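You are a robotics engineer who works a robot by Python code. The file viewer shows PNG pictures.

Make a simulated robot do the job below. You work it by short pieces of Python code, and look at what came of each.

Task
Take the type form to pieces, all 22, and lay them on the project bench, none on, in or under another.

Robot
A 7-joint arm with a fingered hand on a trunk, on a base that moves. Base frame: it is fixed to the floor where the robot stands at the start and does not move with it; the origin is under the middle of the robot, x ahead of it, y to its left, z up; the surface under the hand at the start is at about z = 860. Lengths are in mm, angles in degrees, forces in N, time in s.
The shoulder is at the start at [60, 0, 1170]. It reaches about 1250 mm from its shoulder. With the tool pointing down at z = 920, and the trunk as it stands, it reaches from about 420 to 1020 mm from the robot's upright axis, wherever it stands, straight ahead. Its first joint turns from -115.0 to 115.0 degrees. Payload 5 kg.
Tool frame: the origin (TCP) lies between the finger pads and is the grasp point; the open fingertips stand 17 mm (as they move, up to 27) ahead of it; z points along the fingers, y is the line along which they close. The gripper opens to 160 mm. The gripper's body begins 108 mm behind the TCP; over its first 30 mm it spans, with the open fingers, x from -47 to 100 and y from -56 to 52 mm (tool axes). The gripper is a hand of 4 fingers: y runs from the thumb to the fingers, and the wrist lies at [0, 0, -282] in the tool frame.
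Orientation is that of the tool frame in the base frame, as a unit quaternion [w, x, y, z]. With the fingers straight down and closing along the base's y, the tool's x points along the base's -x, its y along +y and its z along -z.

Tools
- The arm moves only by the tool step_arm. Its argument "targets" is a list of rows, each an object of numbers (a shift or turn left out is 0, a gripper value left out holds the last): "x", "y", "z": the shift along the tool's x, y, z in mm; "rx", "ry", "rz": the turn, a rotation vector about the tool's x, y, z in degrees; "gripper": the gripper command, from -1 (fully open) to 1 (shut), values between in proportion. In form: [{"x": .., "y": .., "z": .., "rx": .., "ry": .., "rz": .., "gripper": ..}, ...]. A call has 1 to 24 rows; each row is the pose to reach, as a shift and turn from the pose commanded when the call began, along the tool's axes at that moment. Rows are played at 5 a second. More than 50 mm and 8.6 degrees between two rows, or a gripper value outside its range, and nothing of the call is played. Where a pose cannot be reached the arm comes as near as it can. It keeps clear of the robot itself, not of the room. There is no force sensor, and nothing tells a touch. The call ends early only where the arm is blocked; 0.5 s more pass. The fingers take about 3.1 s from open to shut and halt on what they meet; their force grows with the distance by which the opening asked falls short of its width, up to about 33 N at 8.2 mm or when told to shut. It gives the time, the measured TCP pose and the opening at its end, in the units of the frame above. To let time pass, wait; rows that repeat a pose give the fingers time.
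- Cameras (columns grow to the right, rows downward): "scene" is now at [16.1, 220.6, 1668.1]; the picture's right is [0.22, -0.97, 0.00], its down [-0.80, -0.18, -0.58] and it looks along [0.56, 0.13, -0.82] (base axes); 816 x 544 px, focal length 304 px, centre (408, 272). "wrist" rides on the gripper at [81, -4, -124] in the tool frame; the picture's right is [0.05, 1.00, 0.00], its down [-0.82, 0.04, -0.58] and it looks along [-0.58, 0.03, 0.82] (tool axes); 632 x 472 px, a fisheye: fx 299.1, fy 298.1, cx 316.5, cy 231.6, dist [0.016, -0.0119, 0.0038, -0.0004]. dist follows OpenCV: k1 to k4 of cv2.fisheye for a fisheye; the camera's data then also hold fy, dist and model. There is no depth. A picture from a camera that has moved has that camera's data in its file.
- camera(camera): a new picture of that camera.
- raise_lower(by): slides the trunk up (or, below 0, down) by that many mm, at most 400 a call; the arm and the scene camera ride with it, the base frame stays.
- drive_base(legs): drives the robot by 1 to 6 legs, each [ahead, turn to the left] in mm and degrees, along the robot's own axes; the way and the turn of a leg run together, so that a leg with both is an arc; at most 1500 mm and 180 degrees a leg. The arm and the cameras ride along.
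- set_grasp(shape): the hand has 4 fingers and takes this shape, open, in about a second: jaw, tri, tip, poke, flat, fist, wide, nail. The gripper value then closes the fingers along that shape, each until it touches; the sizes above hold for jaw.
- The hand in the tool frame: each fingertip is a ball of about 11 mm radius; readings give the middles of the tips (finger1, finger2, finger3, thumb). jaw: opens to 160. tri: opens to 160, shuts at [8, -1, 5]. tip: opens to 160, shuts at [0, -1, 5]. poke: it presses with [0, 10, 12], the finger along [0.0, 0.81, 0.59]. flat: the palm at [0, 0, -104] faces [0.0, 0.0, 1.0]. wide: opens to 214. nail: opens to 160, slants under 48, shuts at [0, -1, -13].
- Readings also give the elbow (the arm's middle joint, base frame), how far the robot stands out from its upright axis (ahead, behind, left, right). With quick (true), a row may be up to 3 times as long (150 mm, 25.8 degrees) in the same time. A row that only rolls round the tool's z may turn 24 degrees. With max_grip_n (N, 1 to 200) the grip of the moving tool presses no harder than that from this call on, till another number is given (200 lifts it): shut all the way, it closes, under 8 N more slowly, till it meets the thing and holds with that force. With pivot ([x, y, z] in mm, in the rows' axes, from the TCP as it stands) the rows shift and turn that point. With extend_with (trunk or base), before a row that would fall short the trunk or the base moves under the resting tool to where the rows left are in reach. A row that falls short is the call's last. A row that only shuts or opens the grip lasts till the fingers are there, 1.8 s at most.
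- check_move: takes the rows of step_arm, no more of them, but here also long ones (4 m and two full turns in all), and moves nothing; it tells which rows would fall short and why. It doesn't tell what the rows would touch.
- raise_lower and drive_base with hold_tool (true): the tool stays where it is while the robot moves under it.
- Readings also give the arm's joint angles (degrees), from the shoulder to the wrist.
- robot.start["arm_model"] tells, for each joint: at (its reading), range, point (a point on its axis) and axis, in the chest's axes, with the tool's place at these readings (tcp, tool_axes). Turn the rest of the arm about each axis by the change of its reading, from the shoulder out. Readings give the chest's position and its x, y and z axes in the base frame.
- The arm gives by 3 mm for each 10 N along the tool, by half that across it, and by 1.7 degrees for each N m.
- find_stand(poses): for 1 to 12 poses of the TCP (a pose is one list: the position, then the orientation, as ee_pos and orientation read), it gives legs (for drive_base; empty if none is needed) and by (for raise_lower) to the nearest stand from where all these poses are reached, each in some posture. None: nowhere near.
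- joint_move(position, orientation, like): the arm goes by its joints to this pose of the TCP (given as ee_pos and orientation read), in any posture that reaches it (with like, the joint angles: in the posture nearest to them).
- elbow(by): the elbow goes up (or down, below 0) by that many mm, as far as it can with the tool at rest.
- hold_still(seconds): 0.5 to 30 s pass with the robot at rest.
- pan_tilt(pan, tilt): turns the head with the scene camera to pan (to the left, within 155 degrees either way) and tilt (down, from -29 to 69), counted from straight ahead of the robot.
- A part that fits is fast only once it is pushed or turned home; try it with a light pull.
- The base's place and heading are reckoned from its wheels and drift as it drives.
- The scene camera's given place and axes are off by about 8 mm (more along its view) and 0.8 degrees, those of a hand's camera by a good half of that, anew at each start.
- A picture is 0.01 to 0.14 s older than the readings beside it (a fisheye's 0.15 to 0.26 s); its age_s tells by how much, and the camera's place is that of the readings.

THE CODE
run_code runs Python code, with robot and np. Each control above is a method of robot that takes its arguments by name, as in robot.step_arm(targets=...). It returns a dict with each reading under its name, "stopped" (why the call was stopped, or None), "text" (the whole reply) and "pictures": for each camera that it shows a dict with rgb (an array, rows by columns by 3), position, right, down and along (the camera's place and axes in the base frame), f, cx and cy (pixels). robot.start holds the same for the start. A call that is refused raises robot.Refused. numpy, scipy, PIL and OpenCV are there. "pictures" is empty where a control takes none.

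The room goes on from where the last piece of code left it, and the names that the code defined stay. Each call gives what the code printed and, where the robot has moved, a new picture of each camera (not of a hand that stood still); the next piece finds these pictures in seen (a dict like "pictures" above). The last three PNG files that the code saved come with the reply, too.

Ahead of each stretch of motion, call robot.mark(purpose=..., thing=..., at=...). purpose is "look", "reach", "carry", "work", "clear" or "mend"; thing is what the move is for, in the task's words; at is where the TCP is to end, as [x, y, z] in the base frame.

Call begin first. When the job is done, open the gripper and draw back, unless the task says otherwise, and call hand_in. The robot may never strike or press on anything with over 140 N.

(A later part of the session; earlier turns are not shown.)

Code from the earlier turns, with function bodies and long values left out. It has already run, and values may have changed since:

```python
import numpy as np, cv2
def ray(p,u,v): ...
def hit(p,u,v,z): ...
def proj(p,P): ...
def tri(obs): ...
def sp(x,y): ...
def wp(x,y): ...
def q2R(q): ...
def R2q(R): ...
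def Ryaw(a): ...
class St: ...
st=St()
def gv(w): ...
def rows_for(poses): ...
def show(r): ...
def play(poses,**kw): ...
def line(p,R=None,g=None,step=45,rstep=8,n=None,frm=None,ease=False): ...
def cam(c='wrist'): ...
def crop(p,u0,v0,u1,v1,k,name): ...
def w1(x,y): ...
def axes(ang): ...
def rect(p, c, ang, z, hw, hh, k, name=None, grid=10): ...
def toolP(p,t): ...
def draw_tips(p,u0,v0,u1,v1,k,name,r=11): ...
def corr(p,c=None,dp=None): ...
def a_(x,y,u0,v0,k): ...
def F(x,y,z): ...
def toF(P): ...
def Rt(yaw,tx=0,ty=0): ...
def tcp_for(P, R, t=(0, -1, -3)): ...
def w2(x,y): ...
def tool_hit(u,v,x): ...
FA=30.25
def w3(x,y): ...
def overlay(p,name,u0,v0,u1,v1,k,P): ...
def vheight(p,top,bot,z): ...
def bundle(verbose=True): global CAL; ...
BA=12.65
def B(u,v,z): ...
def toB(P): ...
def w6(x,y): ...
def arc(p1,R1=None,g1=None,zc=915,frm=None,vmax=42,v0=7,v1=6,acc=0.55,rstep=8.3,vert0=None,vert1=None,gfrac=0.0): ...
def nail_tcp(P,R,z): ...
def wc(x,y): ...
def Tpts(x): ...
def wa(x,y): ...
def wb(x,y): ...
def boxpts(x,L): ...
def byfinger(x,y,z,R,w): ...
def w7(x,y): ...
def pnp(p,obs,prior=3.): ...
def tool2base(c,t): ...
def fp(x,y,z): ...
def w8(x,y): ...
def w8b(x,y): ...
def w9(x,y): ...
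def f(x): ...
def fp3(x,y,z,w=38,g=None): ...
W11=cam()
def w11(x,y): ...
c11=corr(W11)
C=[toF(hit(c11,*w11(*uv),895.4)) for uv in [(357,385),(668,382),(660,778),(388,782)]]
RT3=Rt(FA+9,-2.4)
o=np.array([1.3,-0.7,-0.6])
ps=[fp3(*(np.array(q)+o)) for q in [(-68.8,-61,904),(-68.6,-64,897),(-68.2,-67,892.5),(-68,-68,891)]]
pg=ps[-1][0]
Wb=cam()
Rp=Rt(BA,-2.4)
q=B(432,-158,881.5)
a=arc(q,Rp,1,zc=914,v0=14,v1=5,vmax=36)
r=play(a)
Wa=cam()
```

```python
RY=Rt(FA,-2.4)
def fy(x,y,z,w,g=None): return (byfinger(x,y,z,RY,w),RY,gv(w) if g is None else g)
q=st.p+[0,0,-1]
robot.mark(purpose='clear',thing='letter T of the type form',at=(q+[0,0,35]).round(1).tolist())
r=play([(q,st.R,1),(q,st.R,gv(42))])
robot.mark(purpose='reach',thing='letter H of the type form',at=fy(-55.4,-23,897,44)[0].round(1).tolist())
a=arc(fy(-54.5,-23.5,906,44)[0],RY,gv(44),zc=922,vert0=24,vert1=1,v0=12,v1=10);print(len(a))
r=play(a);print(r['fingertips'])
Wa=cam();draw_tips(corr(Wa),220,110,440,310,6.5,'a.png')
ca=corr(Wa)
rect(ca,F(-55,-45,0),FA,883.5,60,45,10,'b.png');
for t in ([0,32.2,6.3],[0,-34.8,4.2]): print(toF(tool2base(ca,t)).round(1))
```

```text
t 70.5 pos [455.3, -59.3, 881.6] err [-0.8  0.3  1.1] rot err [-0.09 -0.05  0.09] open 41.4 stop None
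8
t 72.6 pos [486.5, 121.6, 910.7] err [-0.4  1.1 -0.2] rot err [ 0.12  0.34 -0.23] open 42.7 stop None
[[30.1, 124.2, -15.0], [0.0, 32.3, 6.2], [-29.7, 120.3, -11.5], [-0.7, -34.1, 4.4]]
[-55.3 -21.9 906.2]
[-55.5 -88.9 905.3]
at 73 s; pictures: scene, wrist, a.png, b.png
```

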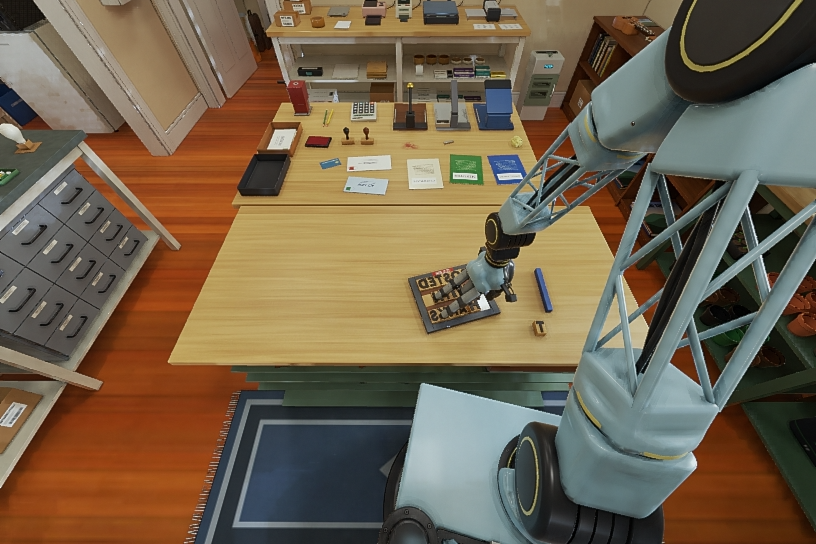

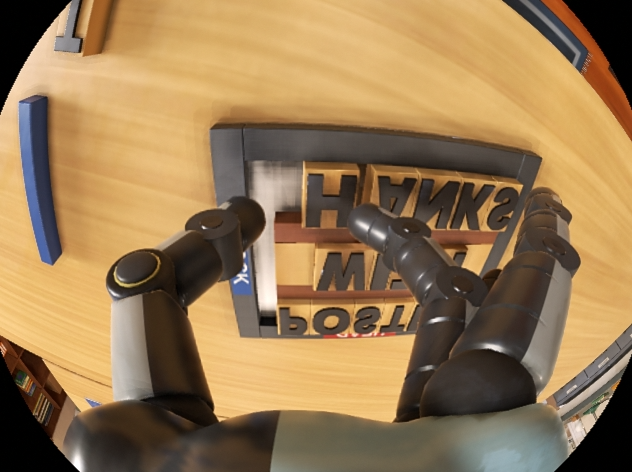

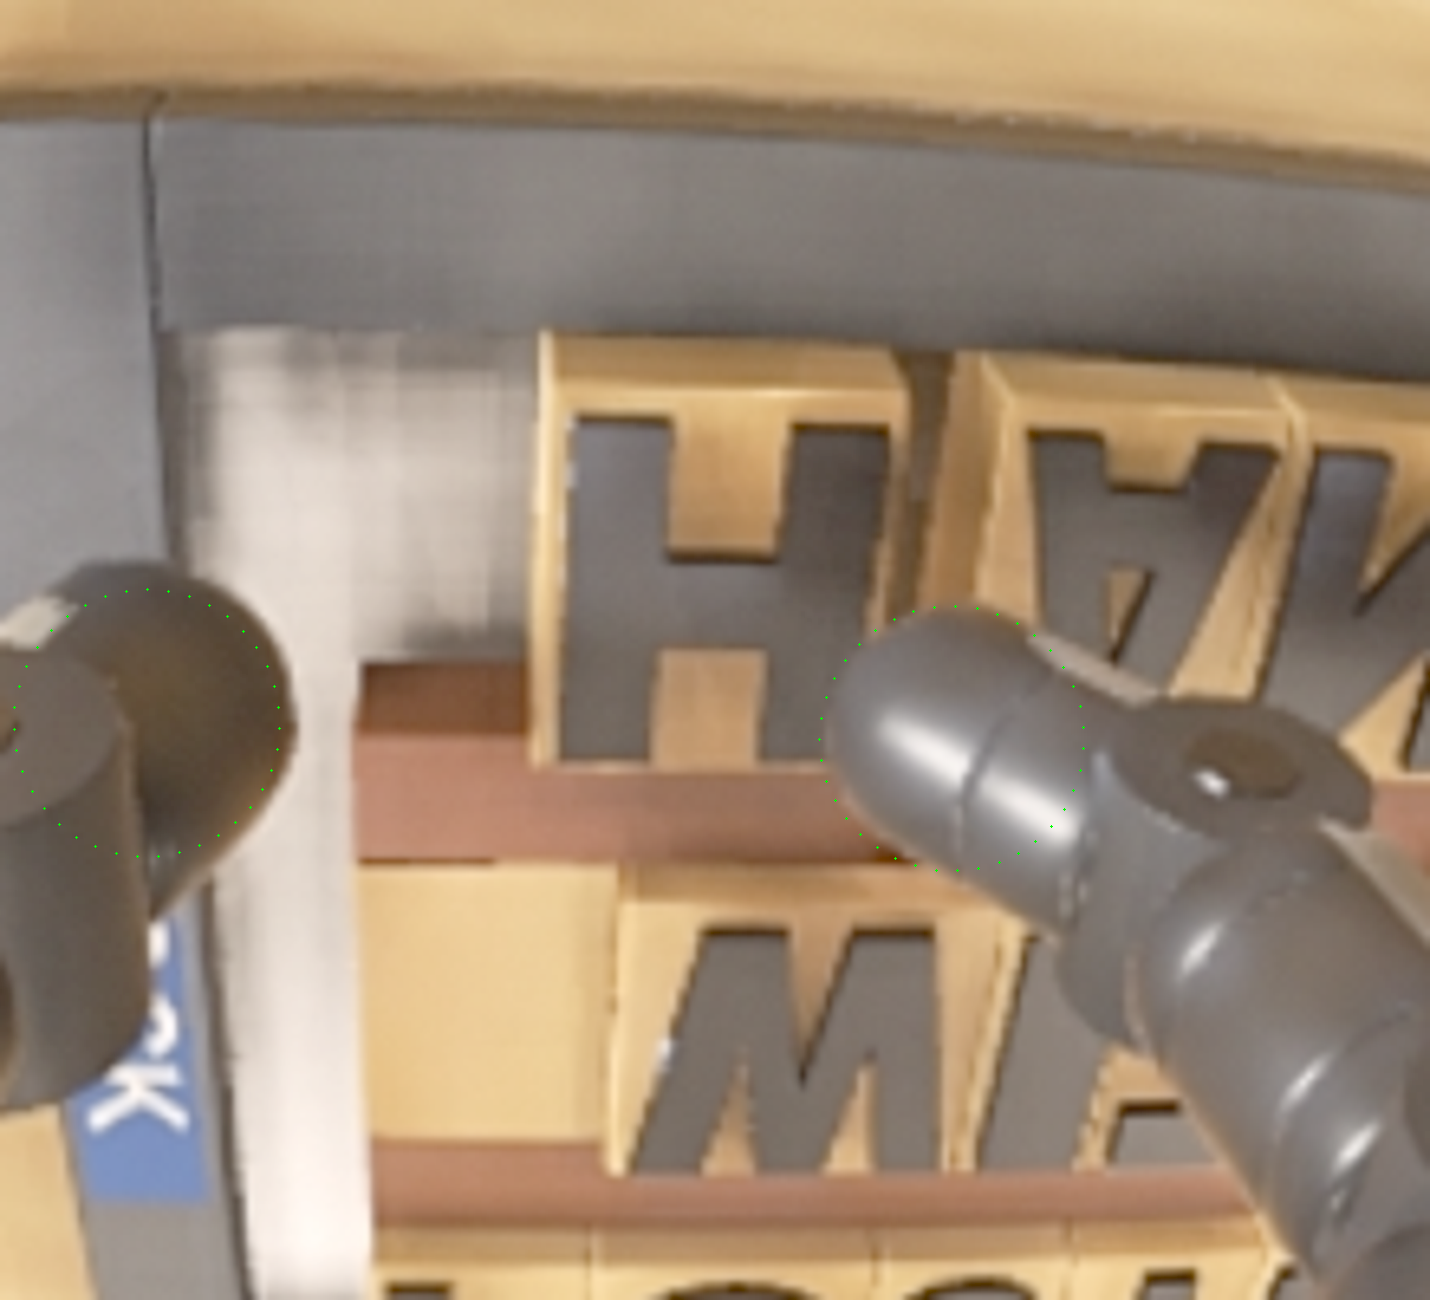

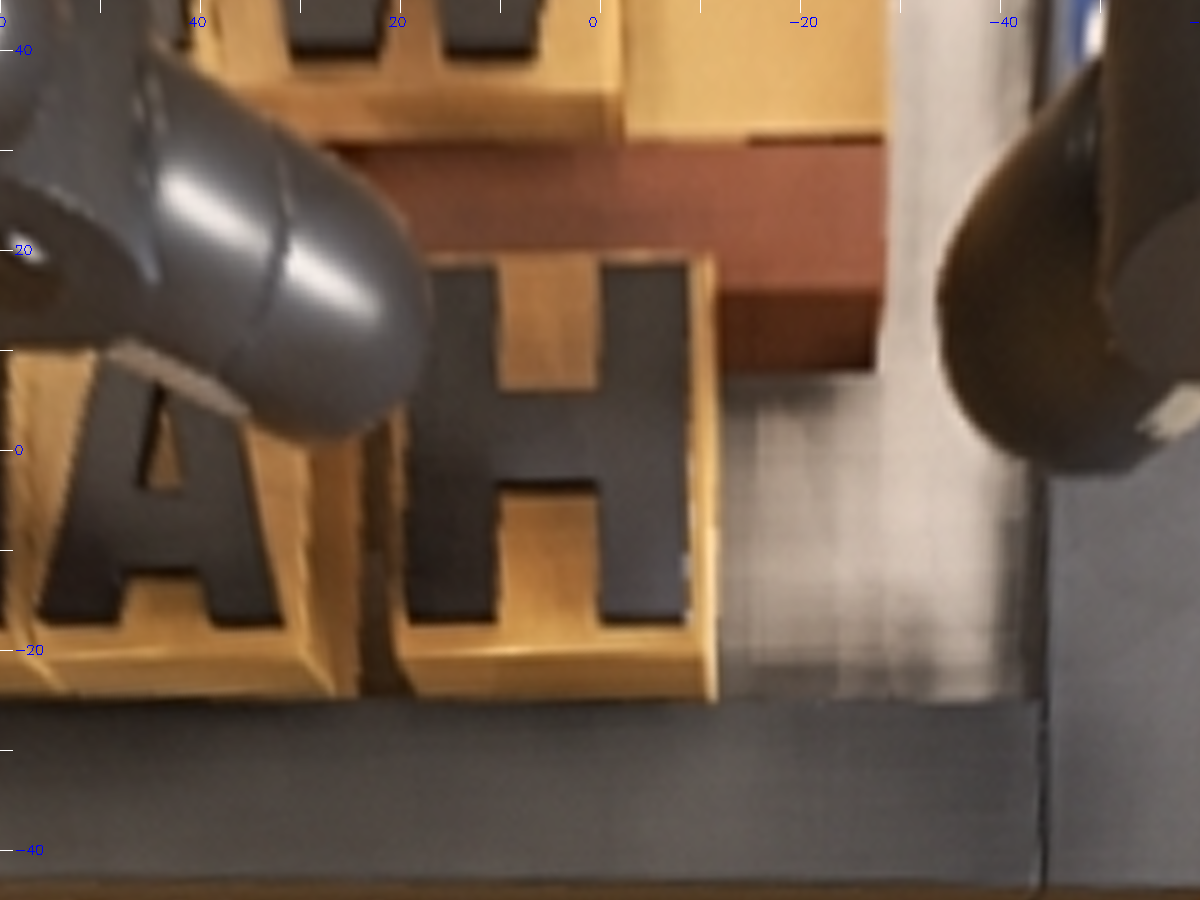

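```python
robot.mark(purpose='work',thing='letter H of the type form',at=fy(-55,-31,897,38)[0].round(1).tolist())
ps=[fy(-55,-22.3,899.5,44),fy(-55,-22.3,896.3,44),fy(-55,-28,896.6,44),fy(-55,-35,896.8,44),fy(-55,-40,896.8,44),fy(-55,-35,897.5,42),fy(-55,-30.5,897,39)]
r=play(ps);print(r['fingertips'])
Wa=cam();draw_tips(corr(Wa),220,110,440,310,6.5,'a.png')
ca=corr(Wa)
rect(ca,F(-55,-45,0),FA,883.5,60,45,10,'b.png');
for t in r['fingertips'][1::2]: print(toF(tool2base(ca,t)).round(1))
```

```text
t 74.4 pos [488.5, 116.0, 901.2] err [-0.3 -0.3 -0.9] rot err [ 0.12  0.34 -0.23] open 38.3 stop None
[[30.0, 124.3, -13.8], [-0.5, 28.6, 5.4], [-30.5, 121.8, -11.6], [-0.8, -30.7, 3.6]]
[-55.2 -30.2 897.4]
[-55.1 -89.5 896.5]
at 74 s; pictures: scene, wrist, a.png, b.png
```

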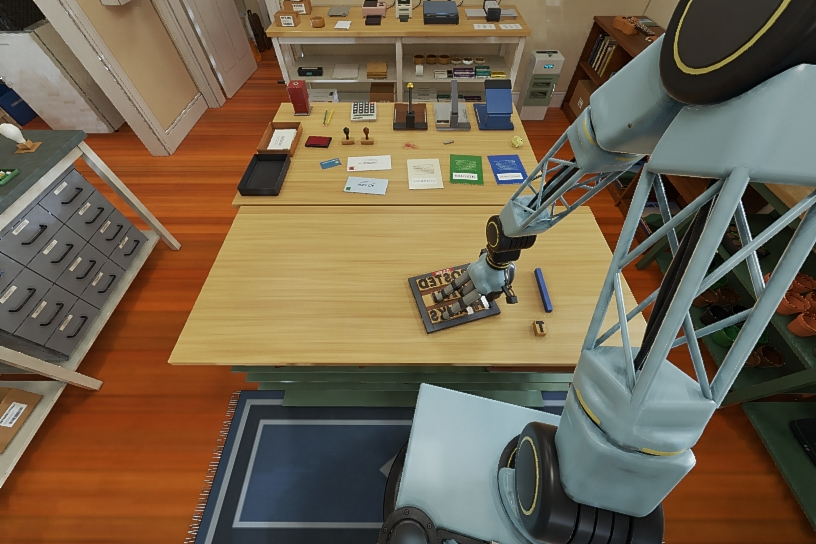

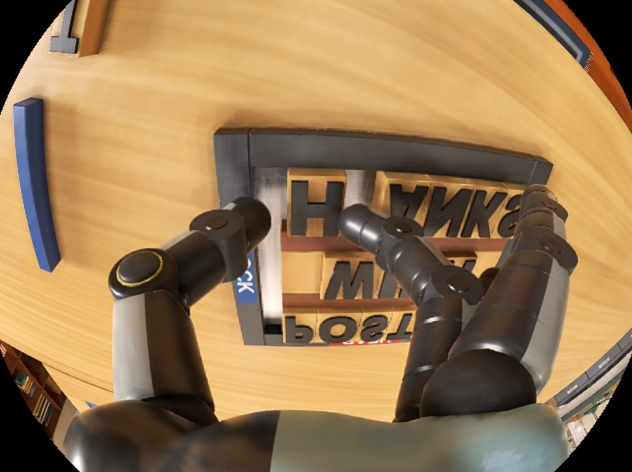

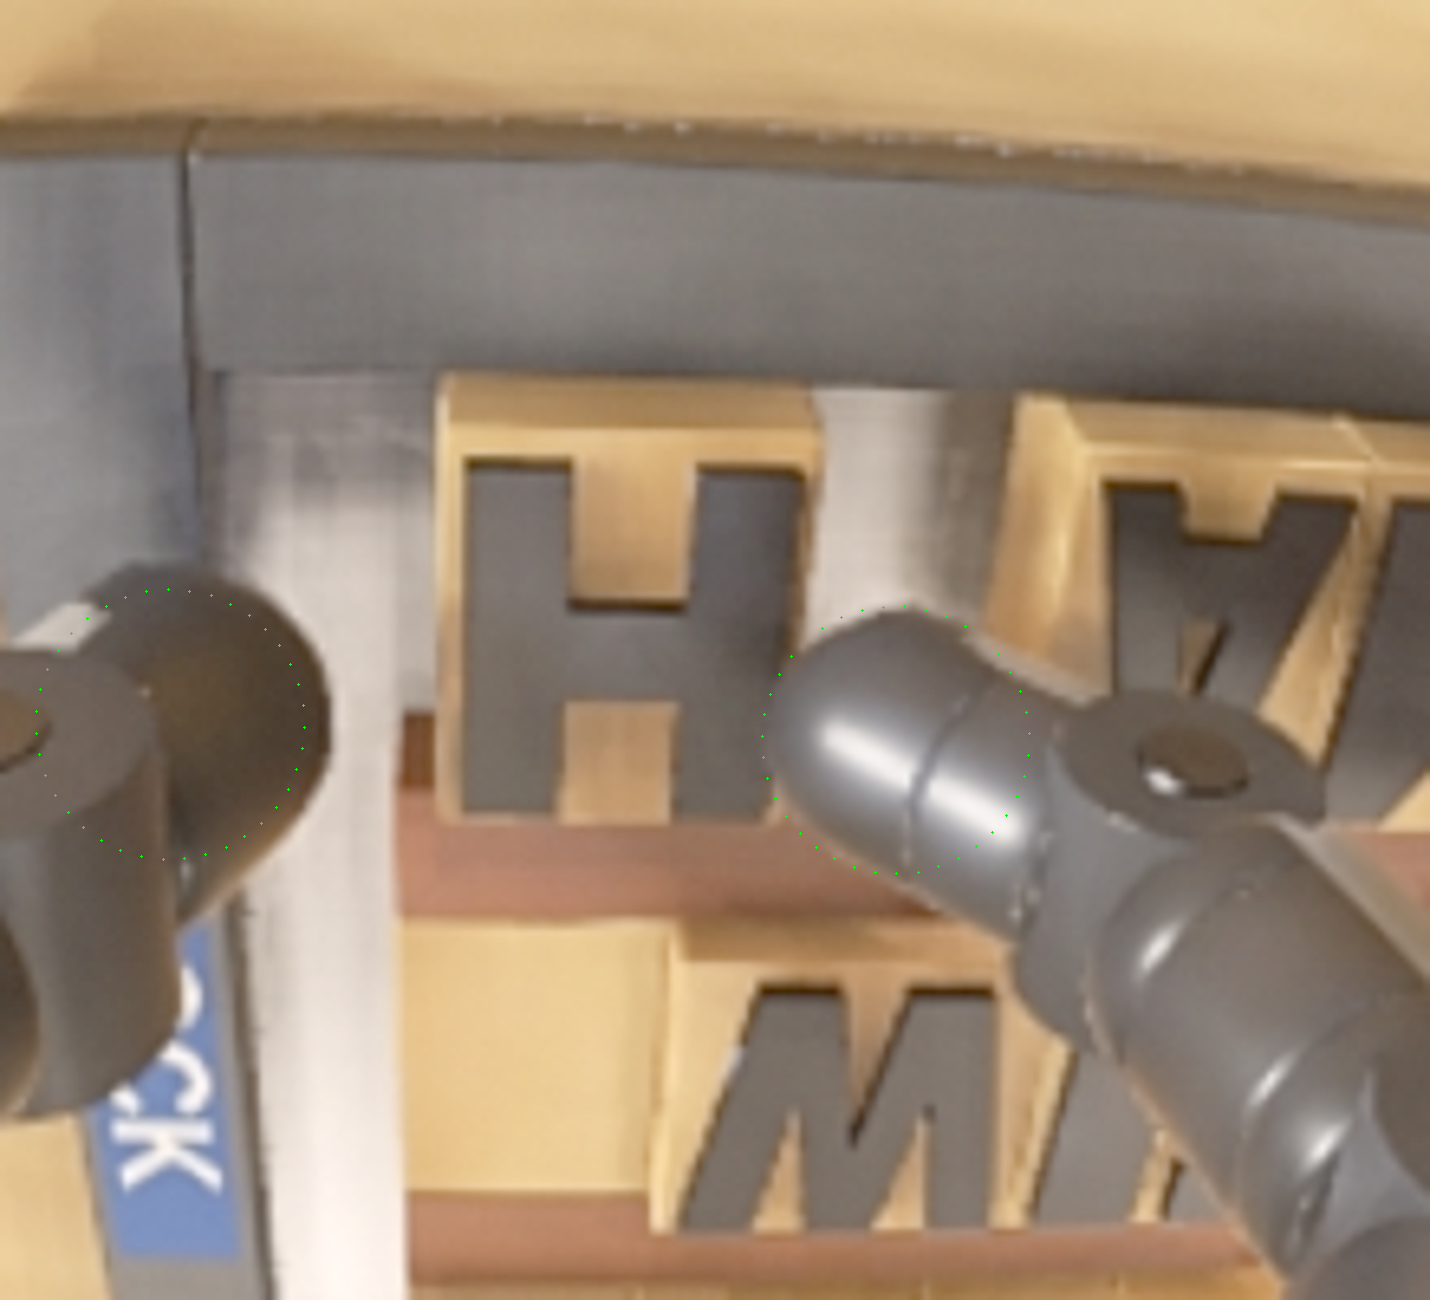

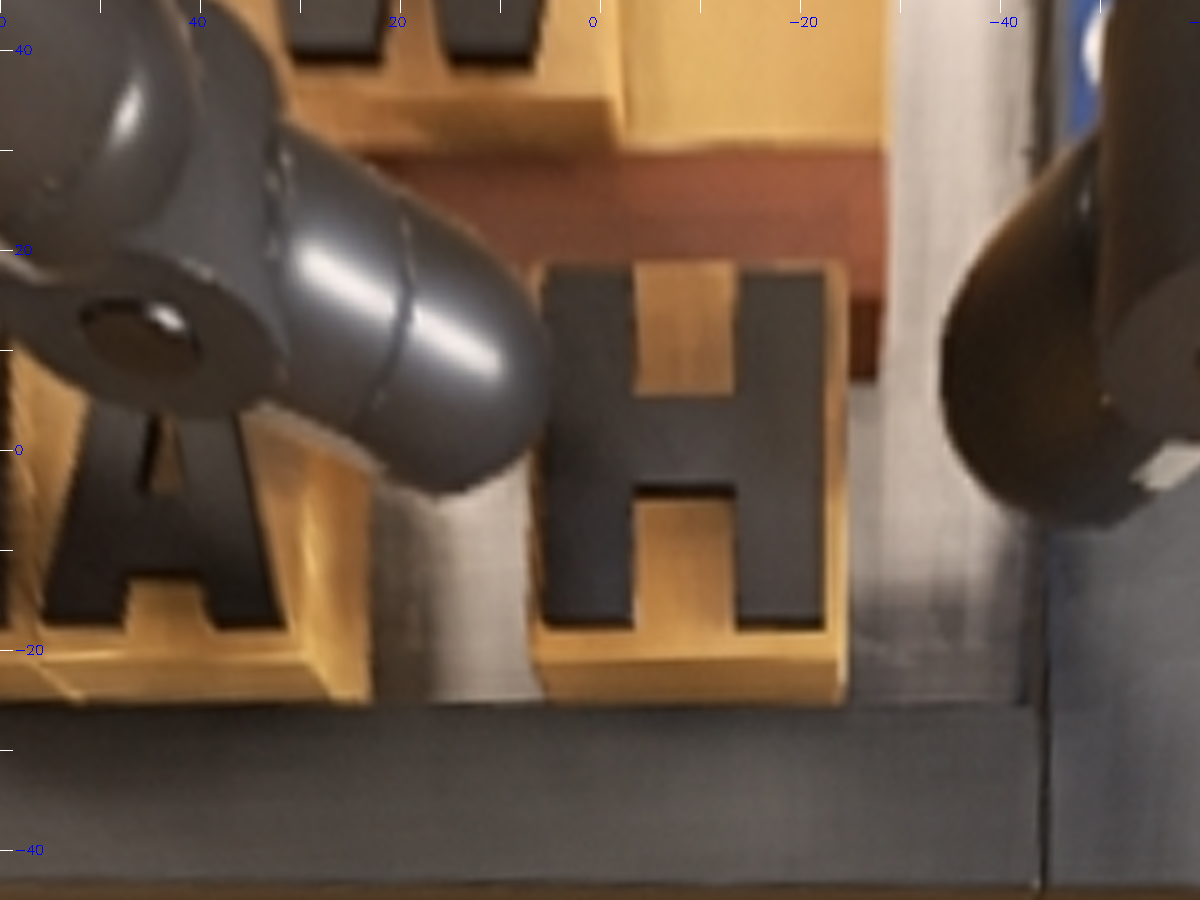

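```python
robot.mark(purpose='reach',thing='letter H of the type form',at=fy(-55.5,-31,883,33)[0].round(1).tolist())
ps=[fy(-55.5,-27.3,893.5,38),fy(-55.5,-27.8,889.5,36),fy(-55.5,-29.5,886.3,34),fy(-55.5,-30.8,884,33)]
pg=ps[-1][0]
r=play(ps+[(pg,RY,1),(pg+[0,0,-1.5],RY,1)],max_grip_n=6);print(r['fingertips'])
Wa=cam();crop(Wa,220,130,420,290,7,'a.png')
robot.mark(purpose='carry',thing='letter H of the type form',at=B(432,-100,885).tolist())
r=play([(pg+[0,0,dz],RY,1) for dz in (3,9,17,26)]);print(r['fingertips'])
Wb=cam();crop(Wb,220,130,420,290,7,'b.png')
```

```text
t 76.3 pos [487.2, 118.7, 890.1] err [0.2 0.3 2.4] rot err [ 0.26  0.26 -0.23] open 30.0 stop None
[[30.7, 112.7, -3.8], [-0.5, 23.8, 5.8], [-29.8, 110.6, -3.9], [-0.4, -26.8, 4.2]]
t 77.5 pos [486.1, 118.8, 915.8] err [-0.9  0.4  0.6] rot err [ 0.26  0.26 -0.23] open 29.3 stop None
[[30.6, 94.6, 3.7], [-0.5, 23.8, 5.8], [-29.7, 93.8, 4.8], [-0.4, -26.8, 4.2]]
at 78 s; pictures: scene, wrist, a.png, b.png
```

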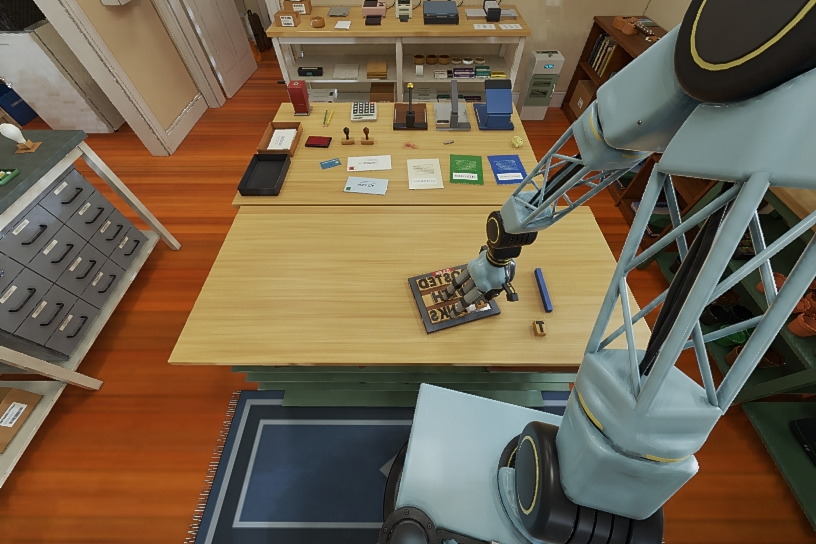

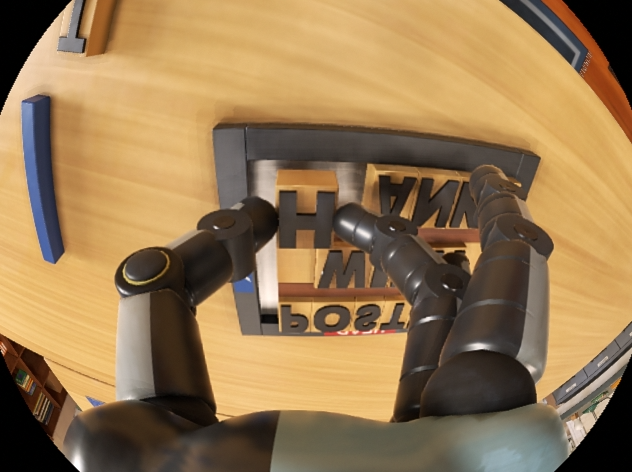

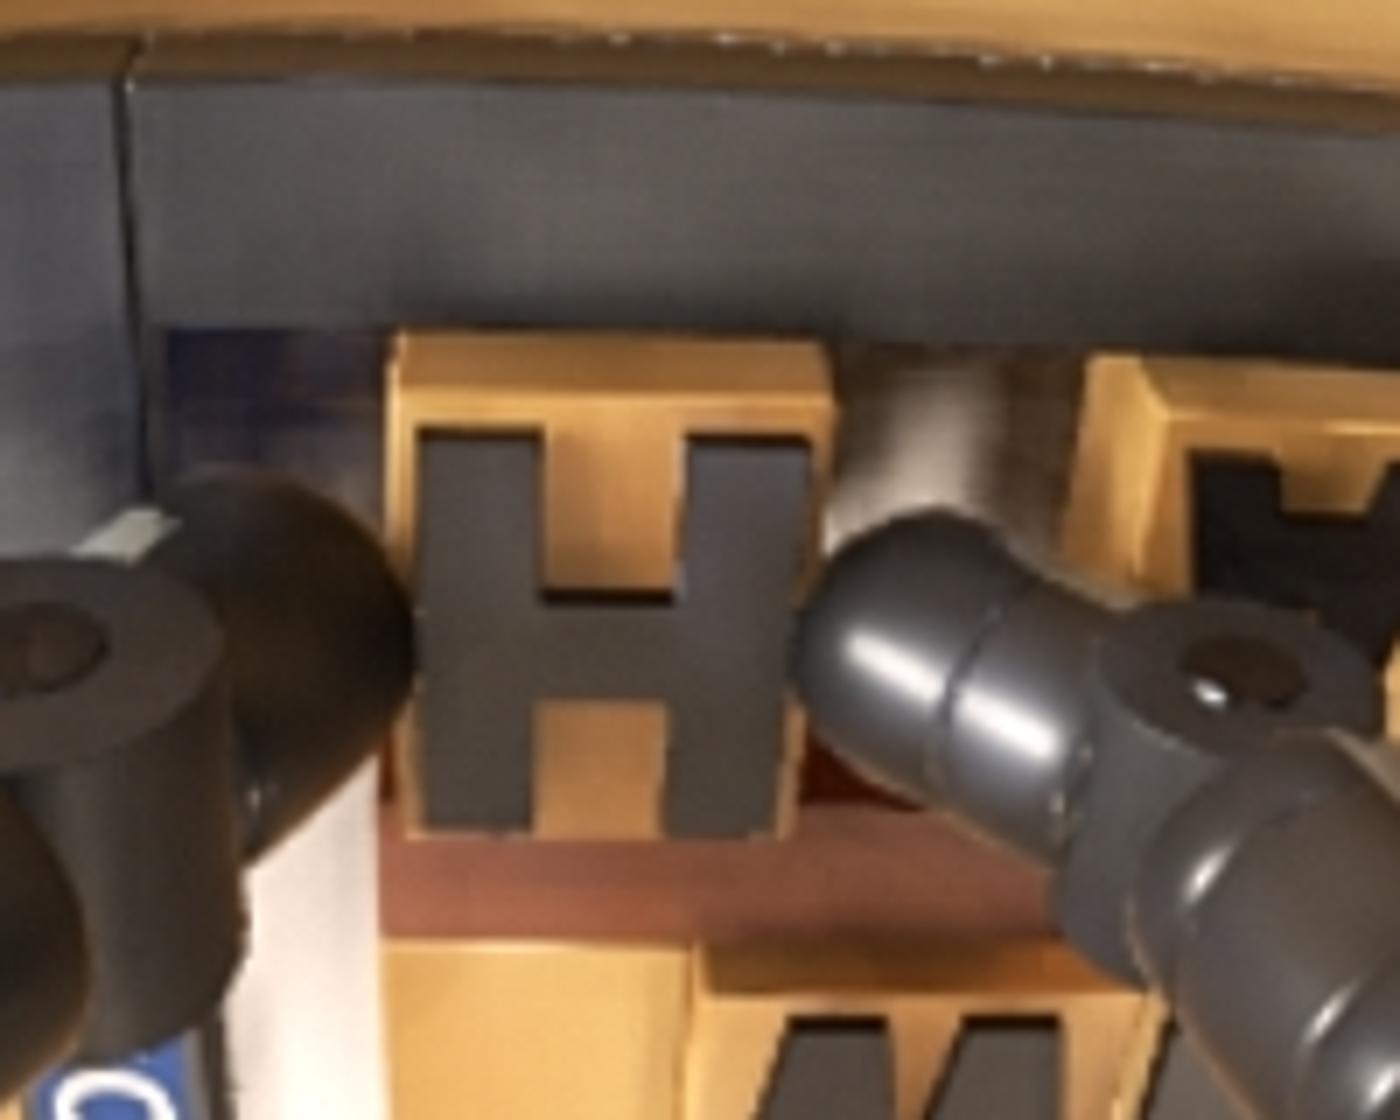

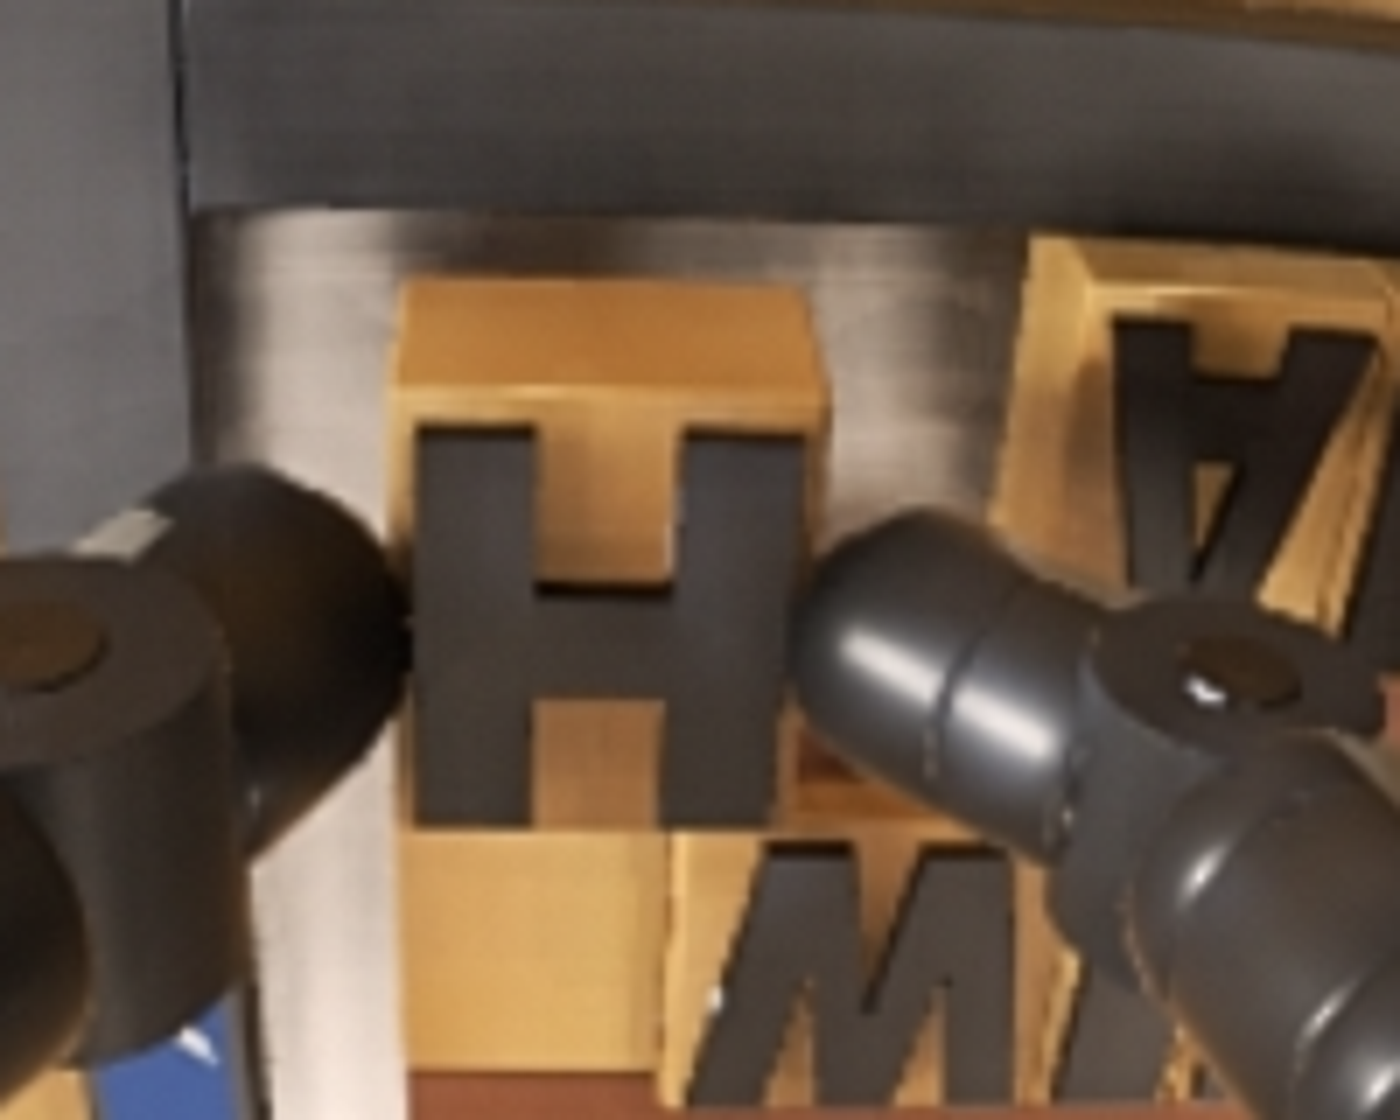

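```python
Rp=Rt(BA,-2.4);q=B(470,262,886.5)
robot.mark(purpose='carry',thing='letter H of the type form',at=q.round(1).tolist())
a=arc(q,Rp,1,zc=926,v0=12,v1=5,vmax=38,vert0=3);print(len(a))
r=play(a+[(q,Rp,gv(46))]);print(r['fingertips'])
Wa=cam();crop(Wa,220,130,420,290,5,'a.png')
robot.mark(purpose='reach',thing='letters A, N, K, S of the type form',at=fy(-55.4,108,889,124)[0].round(1).tolist())
a=arc(fy(-55.4,109,905,124)[0],RY,gv(124),zc=922,vert0=22,vert1=1,v0=12,v1=8,vmax=34,gfrac=0.08);print(len(a))
r=play(a);print(r['fingertips'])
Wb=cam();cb=corr(Wb)
rect(cb,F(-40,35,0),FA,883.5,100,60,7,'b.png');
for t in r['fingertips'][1::2]: print(toF(tool2base(cb,t)).round(1))
```

```text
11
t 81.3 pos [402.0, 360.3, 886.7] err [0.8 1.7 0.2] rot err [-0.09 -0.05  0.09] open 45.0 stop None
[[30.1, 123.9, -13.3], [0.8, 33.3, 6.1], [-30.1, 124.2, -13.9], [-0.2, -34.9, 3.7]]
8
t 83.4 pos [439.5, 200.5, 909.0] err [-0.   0.5  0.7] rot err [-0.04  0.05  0.02] open 124.3 stop None
[[30.1, 125.5, -15.5], [-0.1, 72.5, 7.9], [-30.4, 125.6, -14.9], [0.5, -75.6, 5.3]]
[-54.7 110.6 903. ]
[-55.3 -37.5 899.2]
at 83 s; pictures: scene, wrist, a.png, b.png
```

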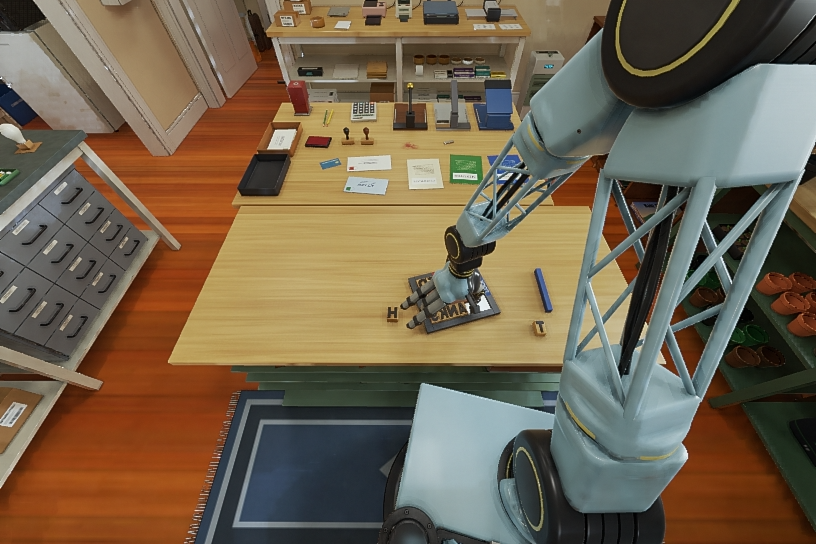

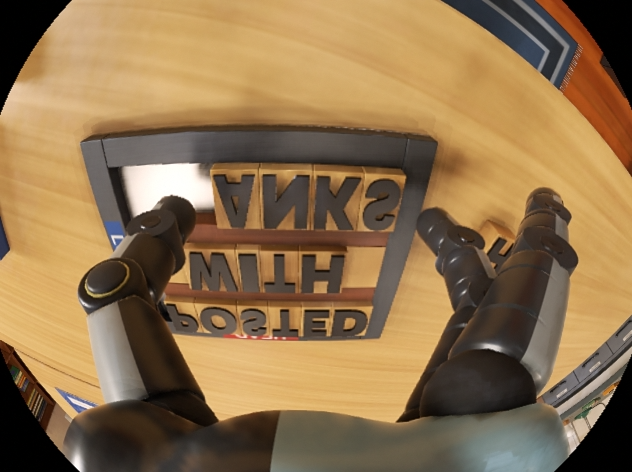

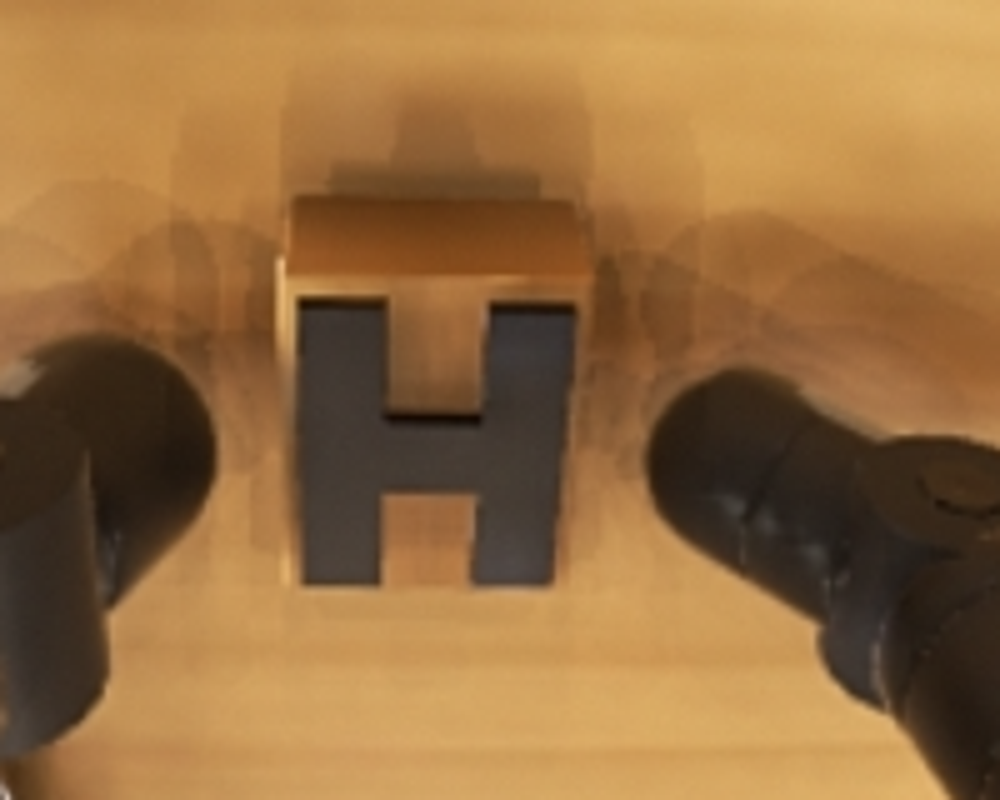

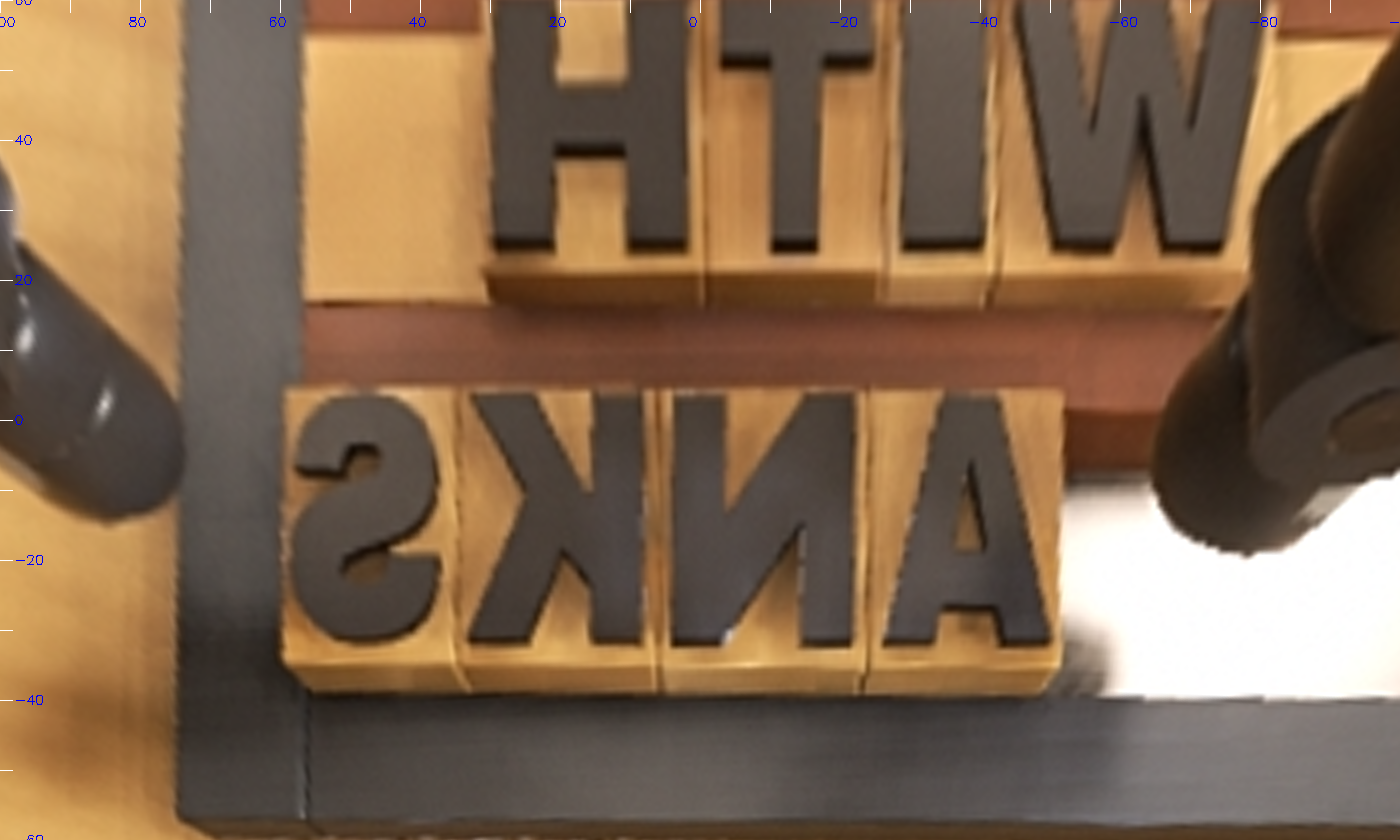

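```python
RW=Rt(FA,-1.0)
def fw(y,z,w,x=-55.6): return (F(x,y-1.2,z)-RW.apply([0,w/2+10.3,7.7]),RW,gv(w))
ps=[fw(109.5,896,124),fw(109,889.3,124),fw(100,889,124),fw(90,888,123),fw(81,882.5,121),fw(75,878,118),fw(72.5,876.8,115)]
pg=ps[-1][0]
robot.mark(purpose='reach',thing='letters A, N, K, S of the type form',at=pg.round(1).tolist())
r=play(ps+[(pg,RW,gv(98))],max_grip_n=5);print(r['fingertips'])
Wa=cam();crop(Wa,130,120,500,300,4,'a.png')
robot.mark(purpose='carry',thing='letters A, N, K, S of the type form',at=B(470,402,881).tolist())
r=play([(pg+[0,0,dz],RW,gv(98)) for dz in (3,8)]);print(r['fingertips'])
Wb=cam();crop(Wb,130,120,500,300,4,'b.png')
```

```text
t 90.1 pos [455.9, 174.1, 885.1] err [-0.2  2.9  1.8] rot err [0.29 0.05 0.13] open 118.3 stop None
[[29.4, 101.7, 0.5], [0.2, 64.5, 6.7], [-29.8, 102.1, 0.4], [-0.5, -67.0, 3.7]]
t 91.1 pos [457.0, 171.8, 892.2] err [0.9 0.6 0.9] rot err [0.15 0.13 0.02] open 120.5 stop None
[[30.8, 100.2, 2.5], [0.2, 64.5, 6.7], [-29.2, 101.9, 2.4], [-0.5, -67.0, 3.7]]
at 91 s; pictures: scene, wrist, a.png, b.png
```

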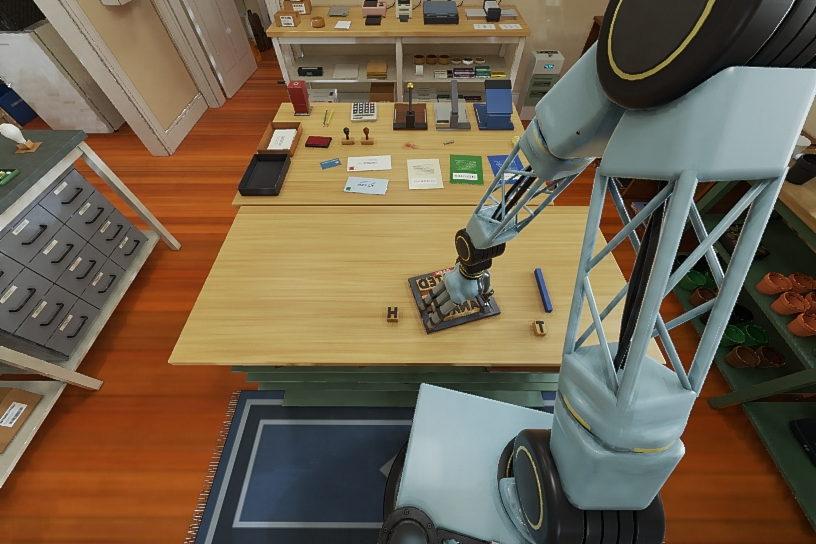

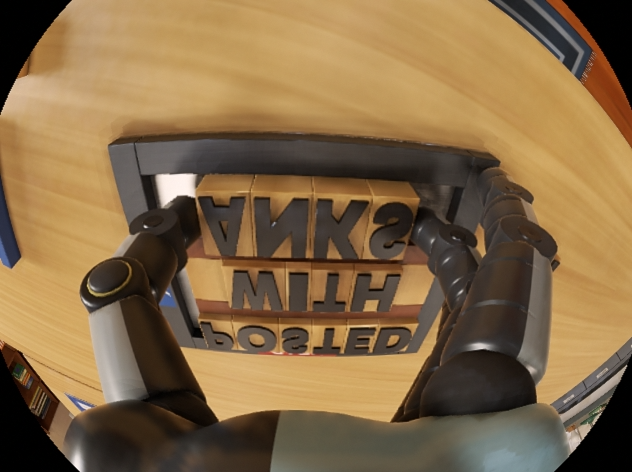

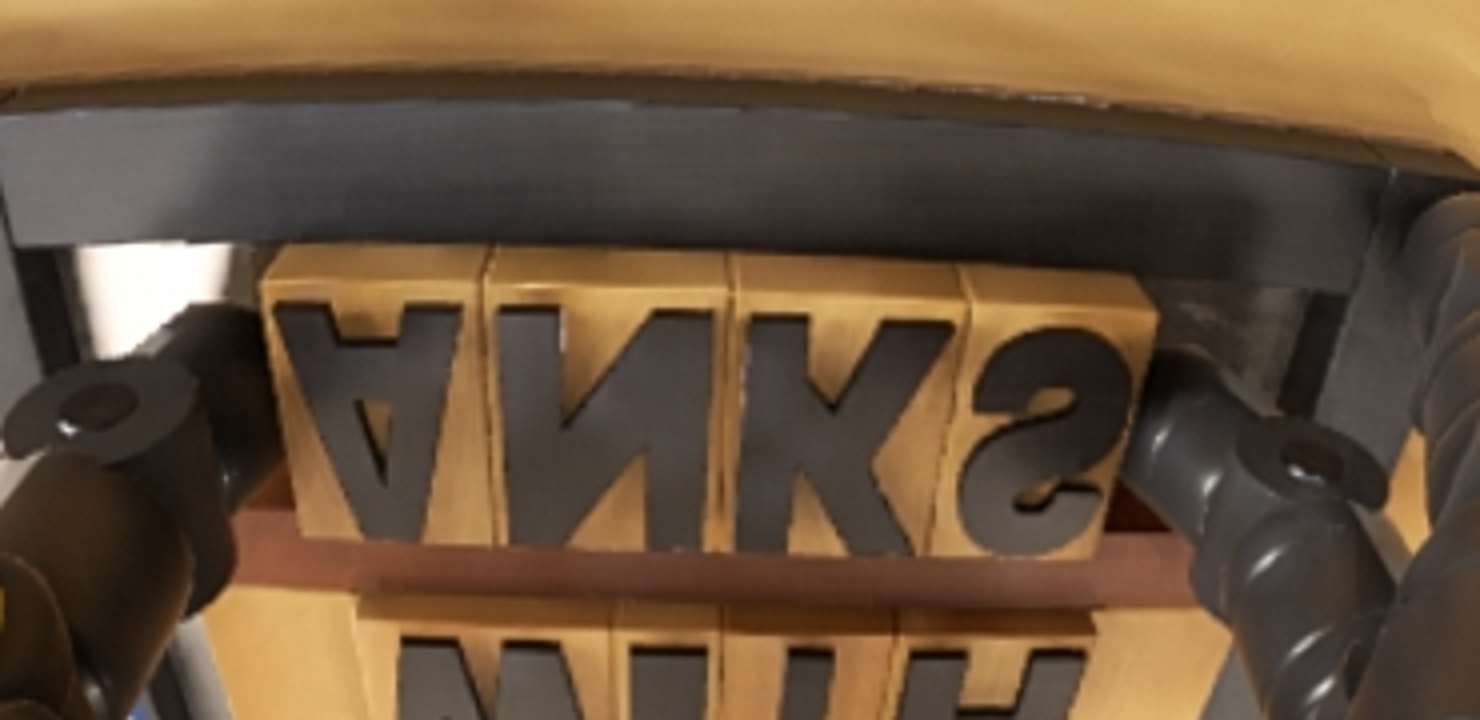

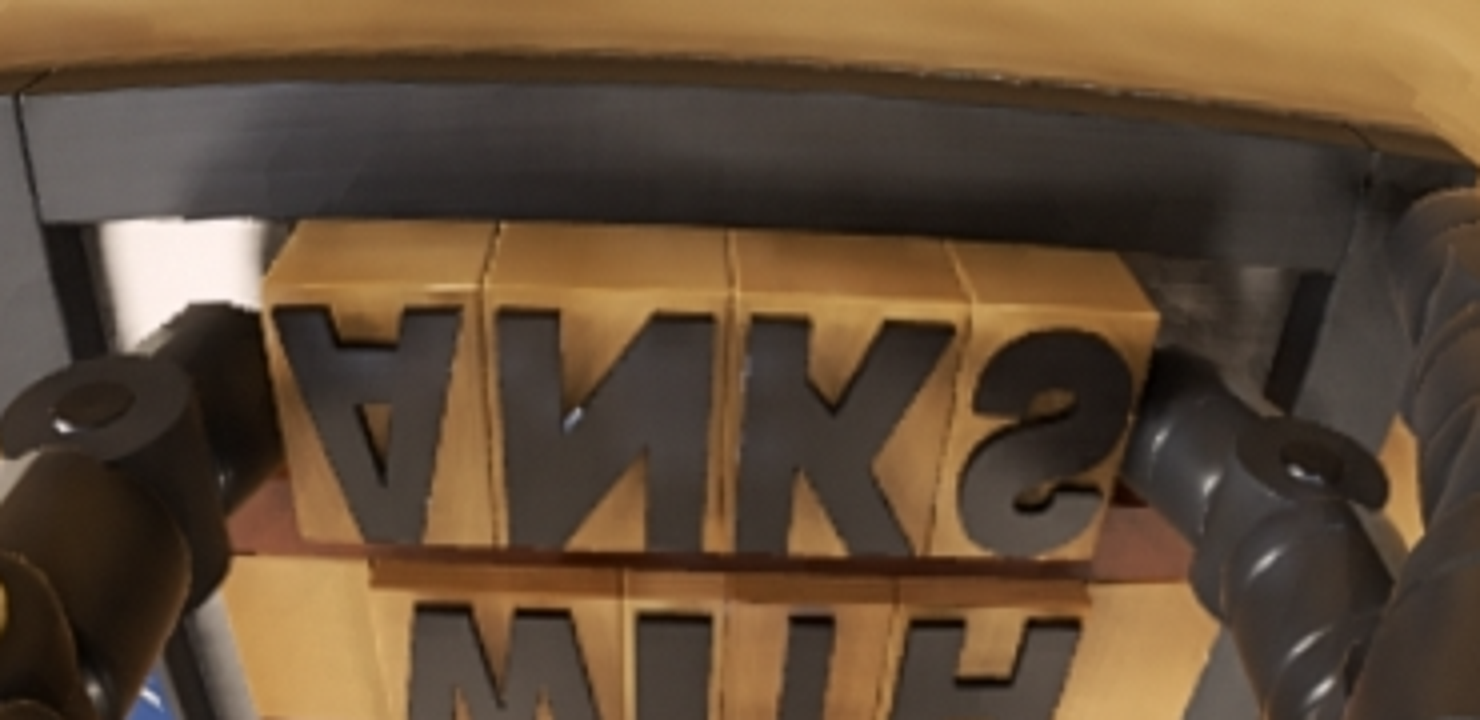

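```python
Rp=Rt(BA,-1.0);q=B(470,402,881.0)
a=arc(q,Rp,gv(98),zc=920,v0=8,v1=4,vmax=32,acc=0.4,vert0=14);print(len(a))
r=play(a);print(r['fingertips'])
Wa=cam();crop(Wa,130,120,500,300,4,'a.png')
ca=corr(Wa);rect(ca,B(470,402,0),BA,880.8,80,40,8,'b.png');
```

```text
17
t 96.9 pos [369.8, 496.3, 880.6] err [-0.8  1.1 -0.4] rot err [-0.22  0.21 -0.25] open 120.5 stop None
[[30.8, 100.2, 2.5], [0.2, 64.5, 6.7], [-29.2, 101.9, 2.4], [-0.5, -67.0, 3.7]]
at 97 s; pictures: scene, wrist, a.png, b.png
```

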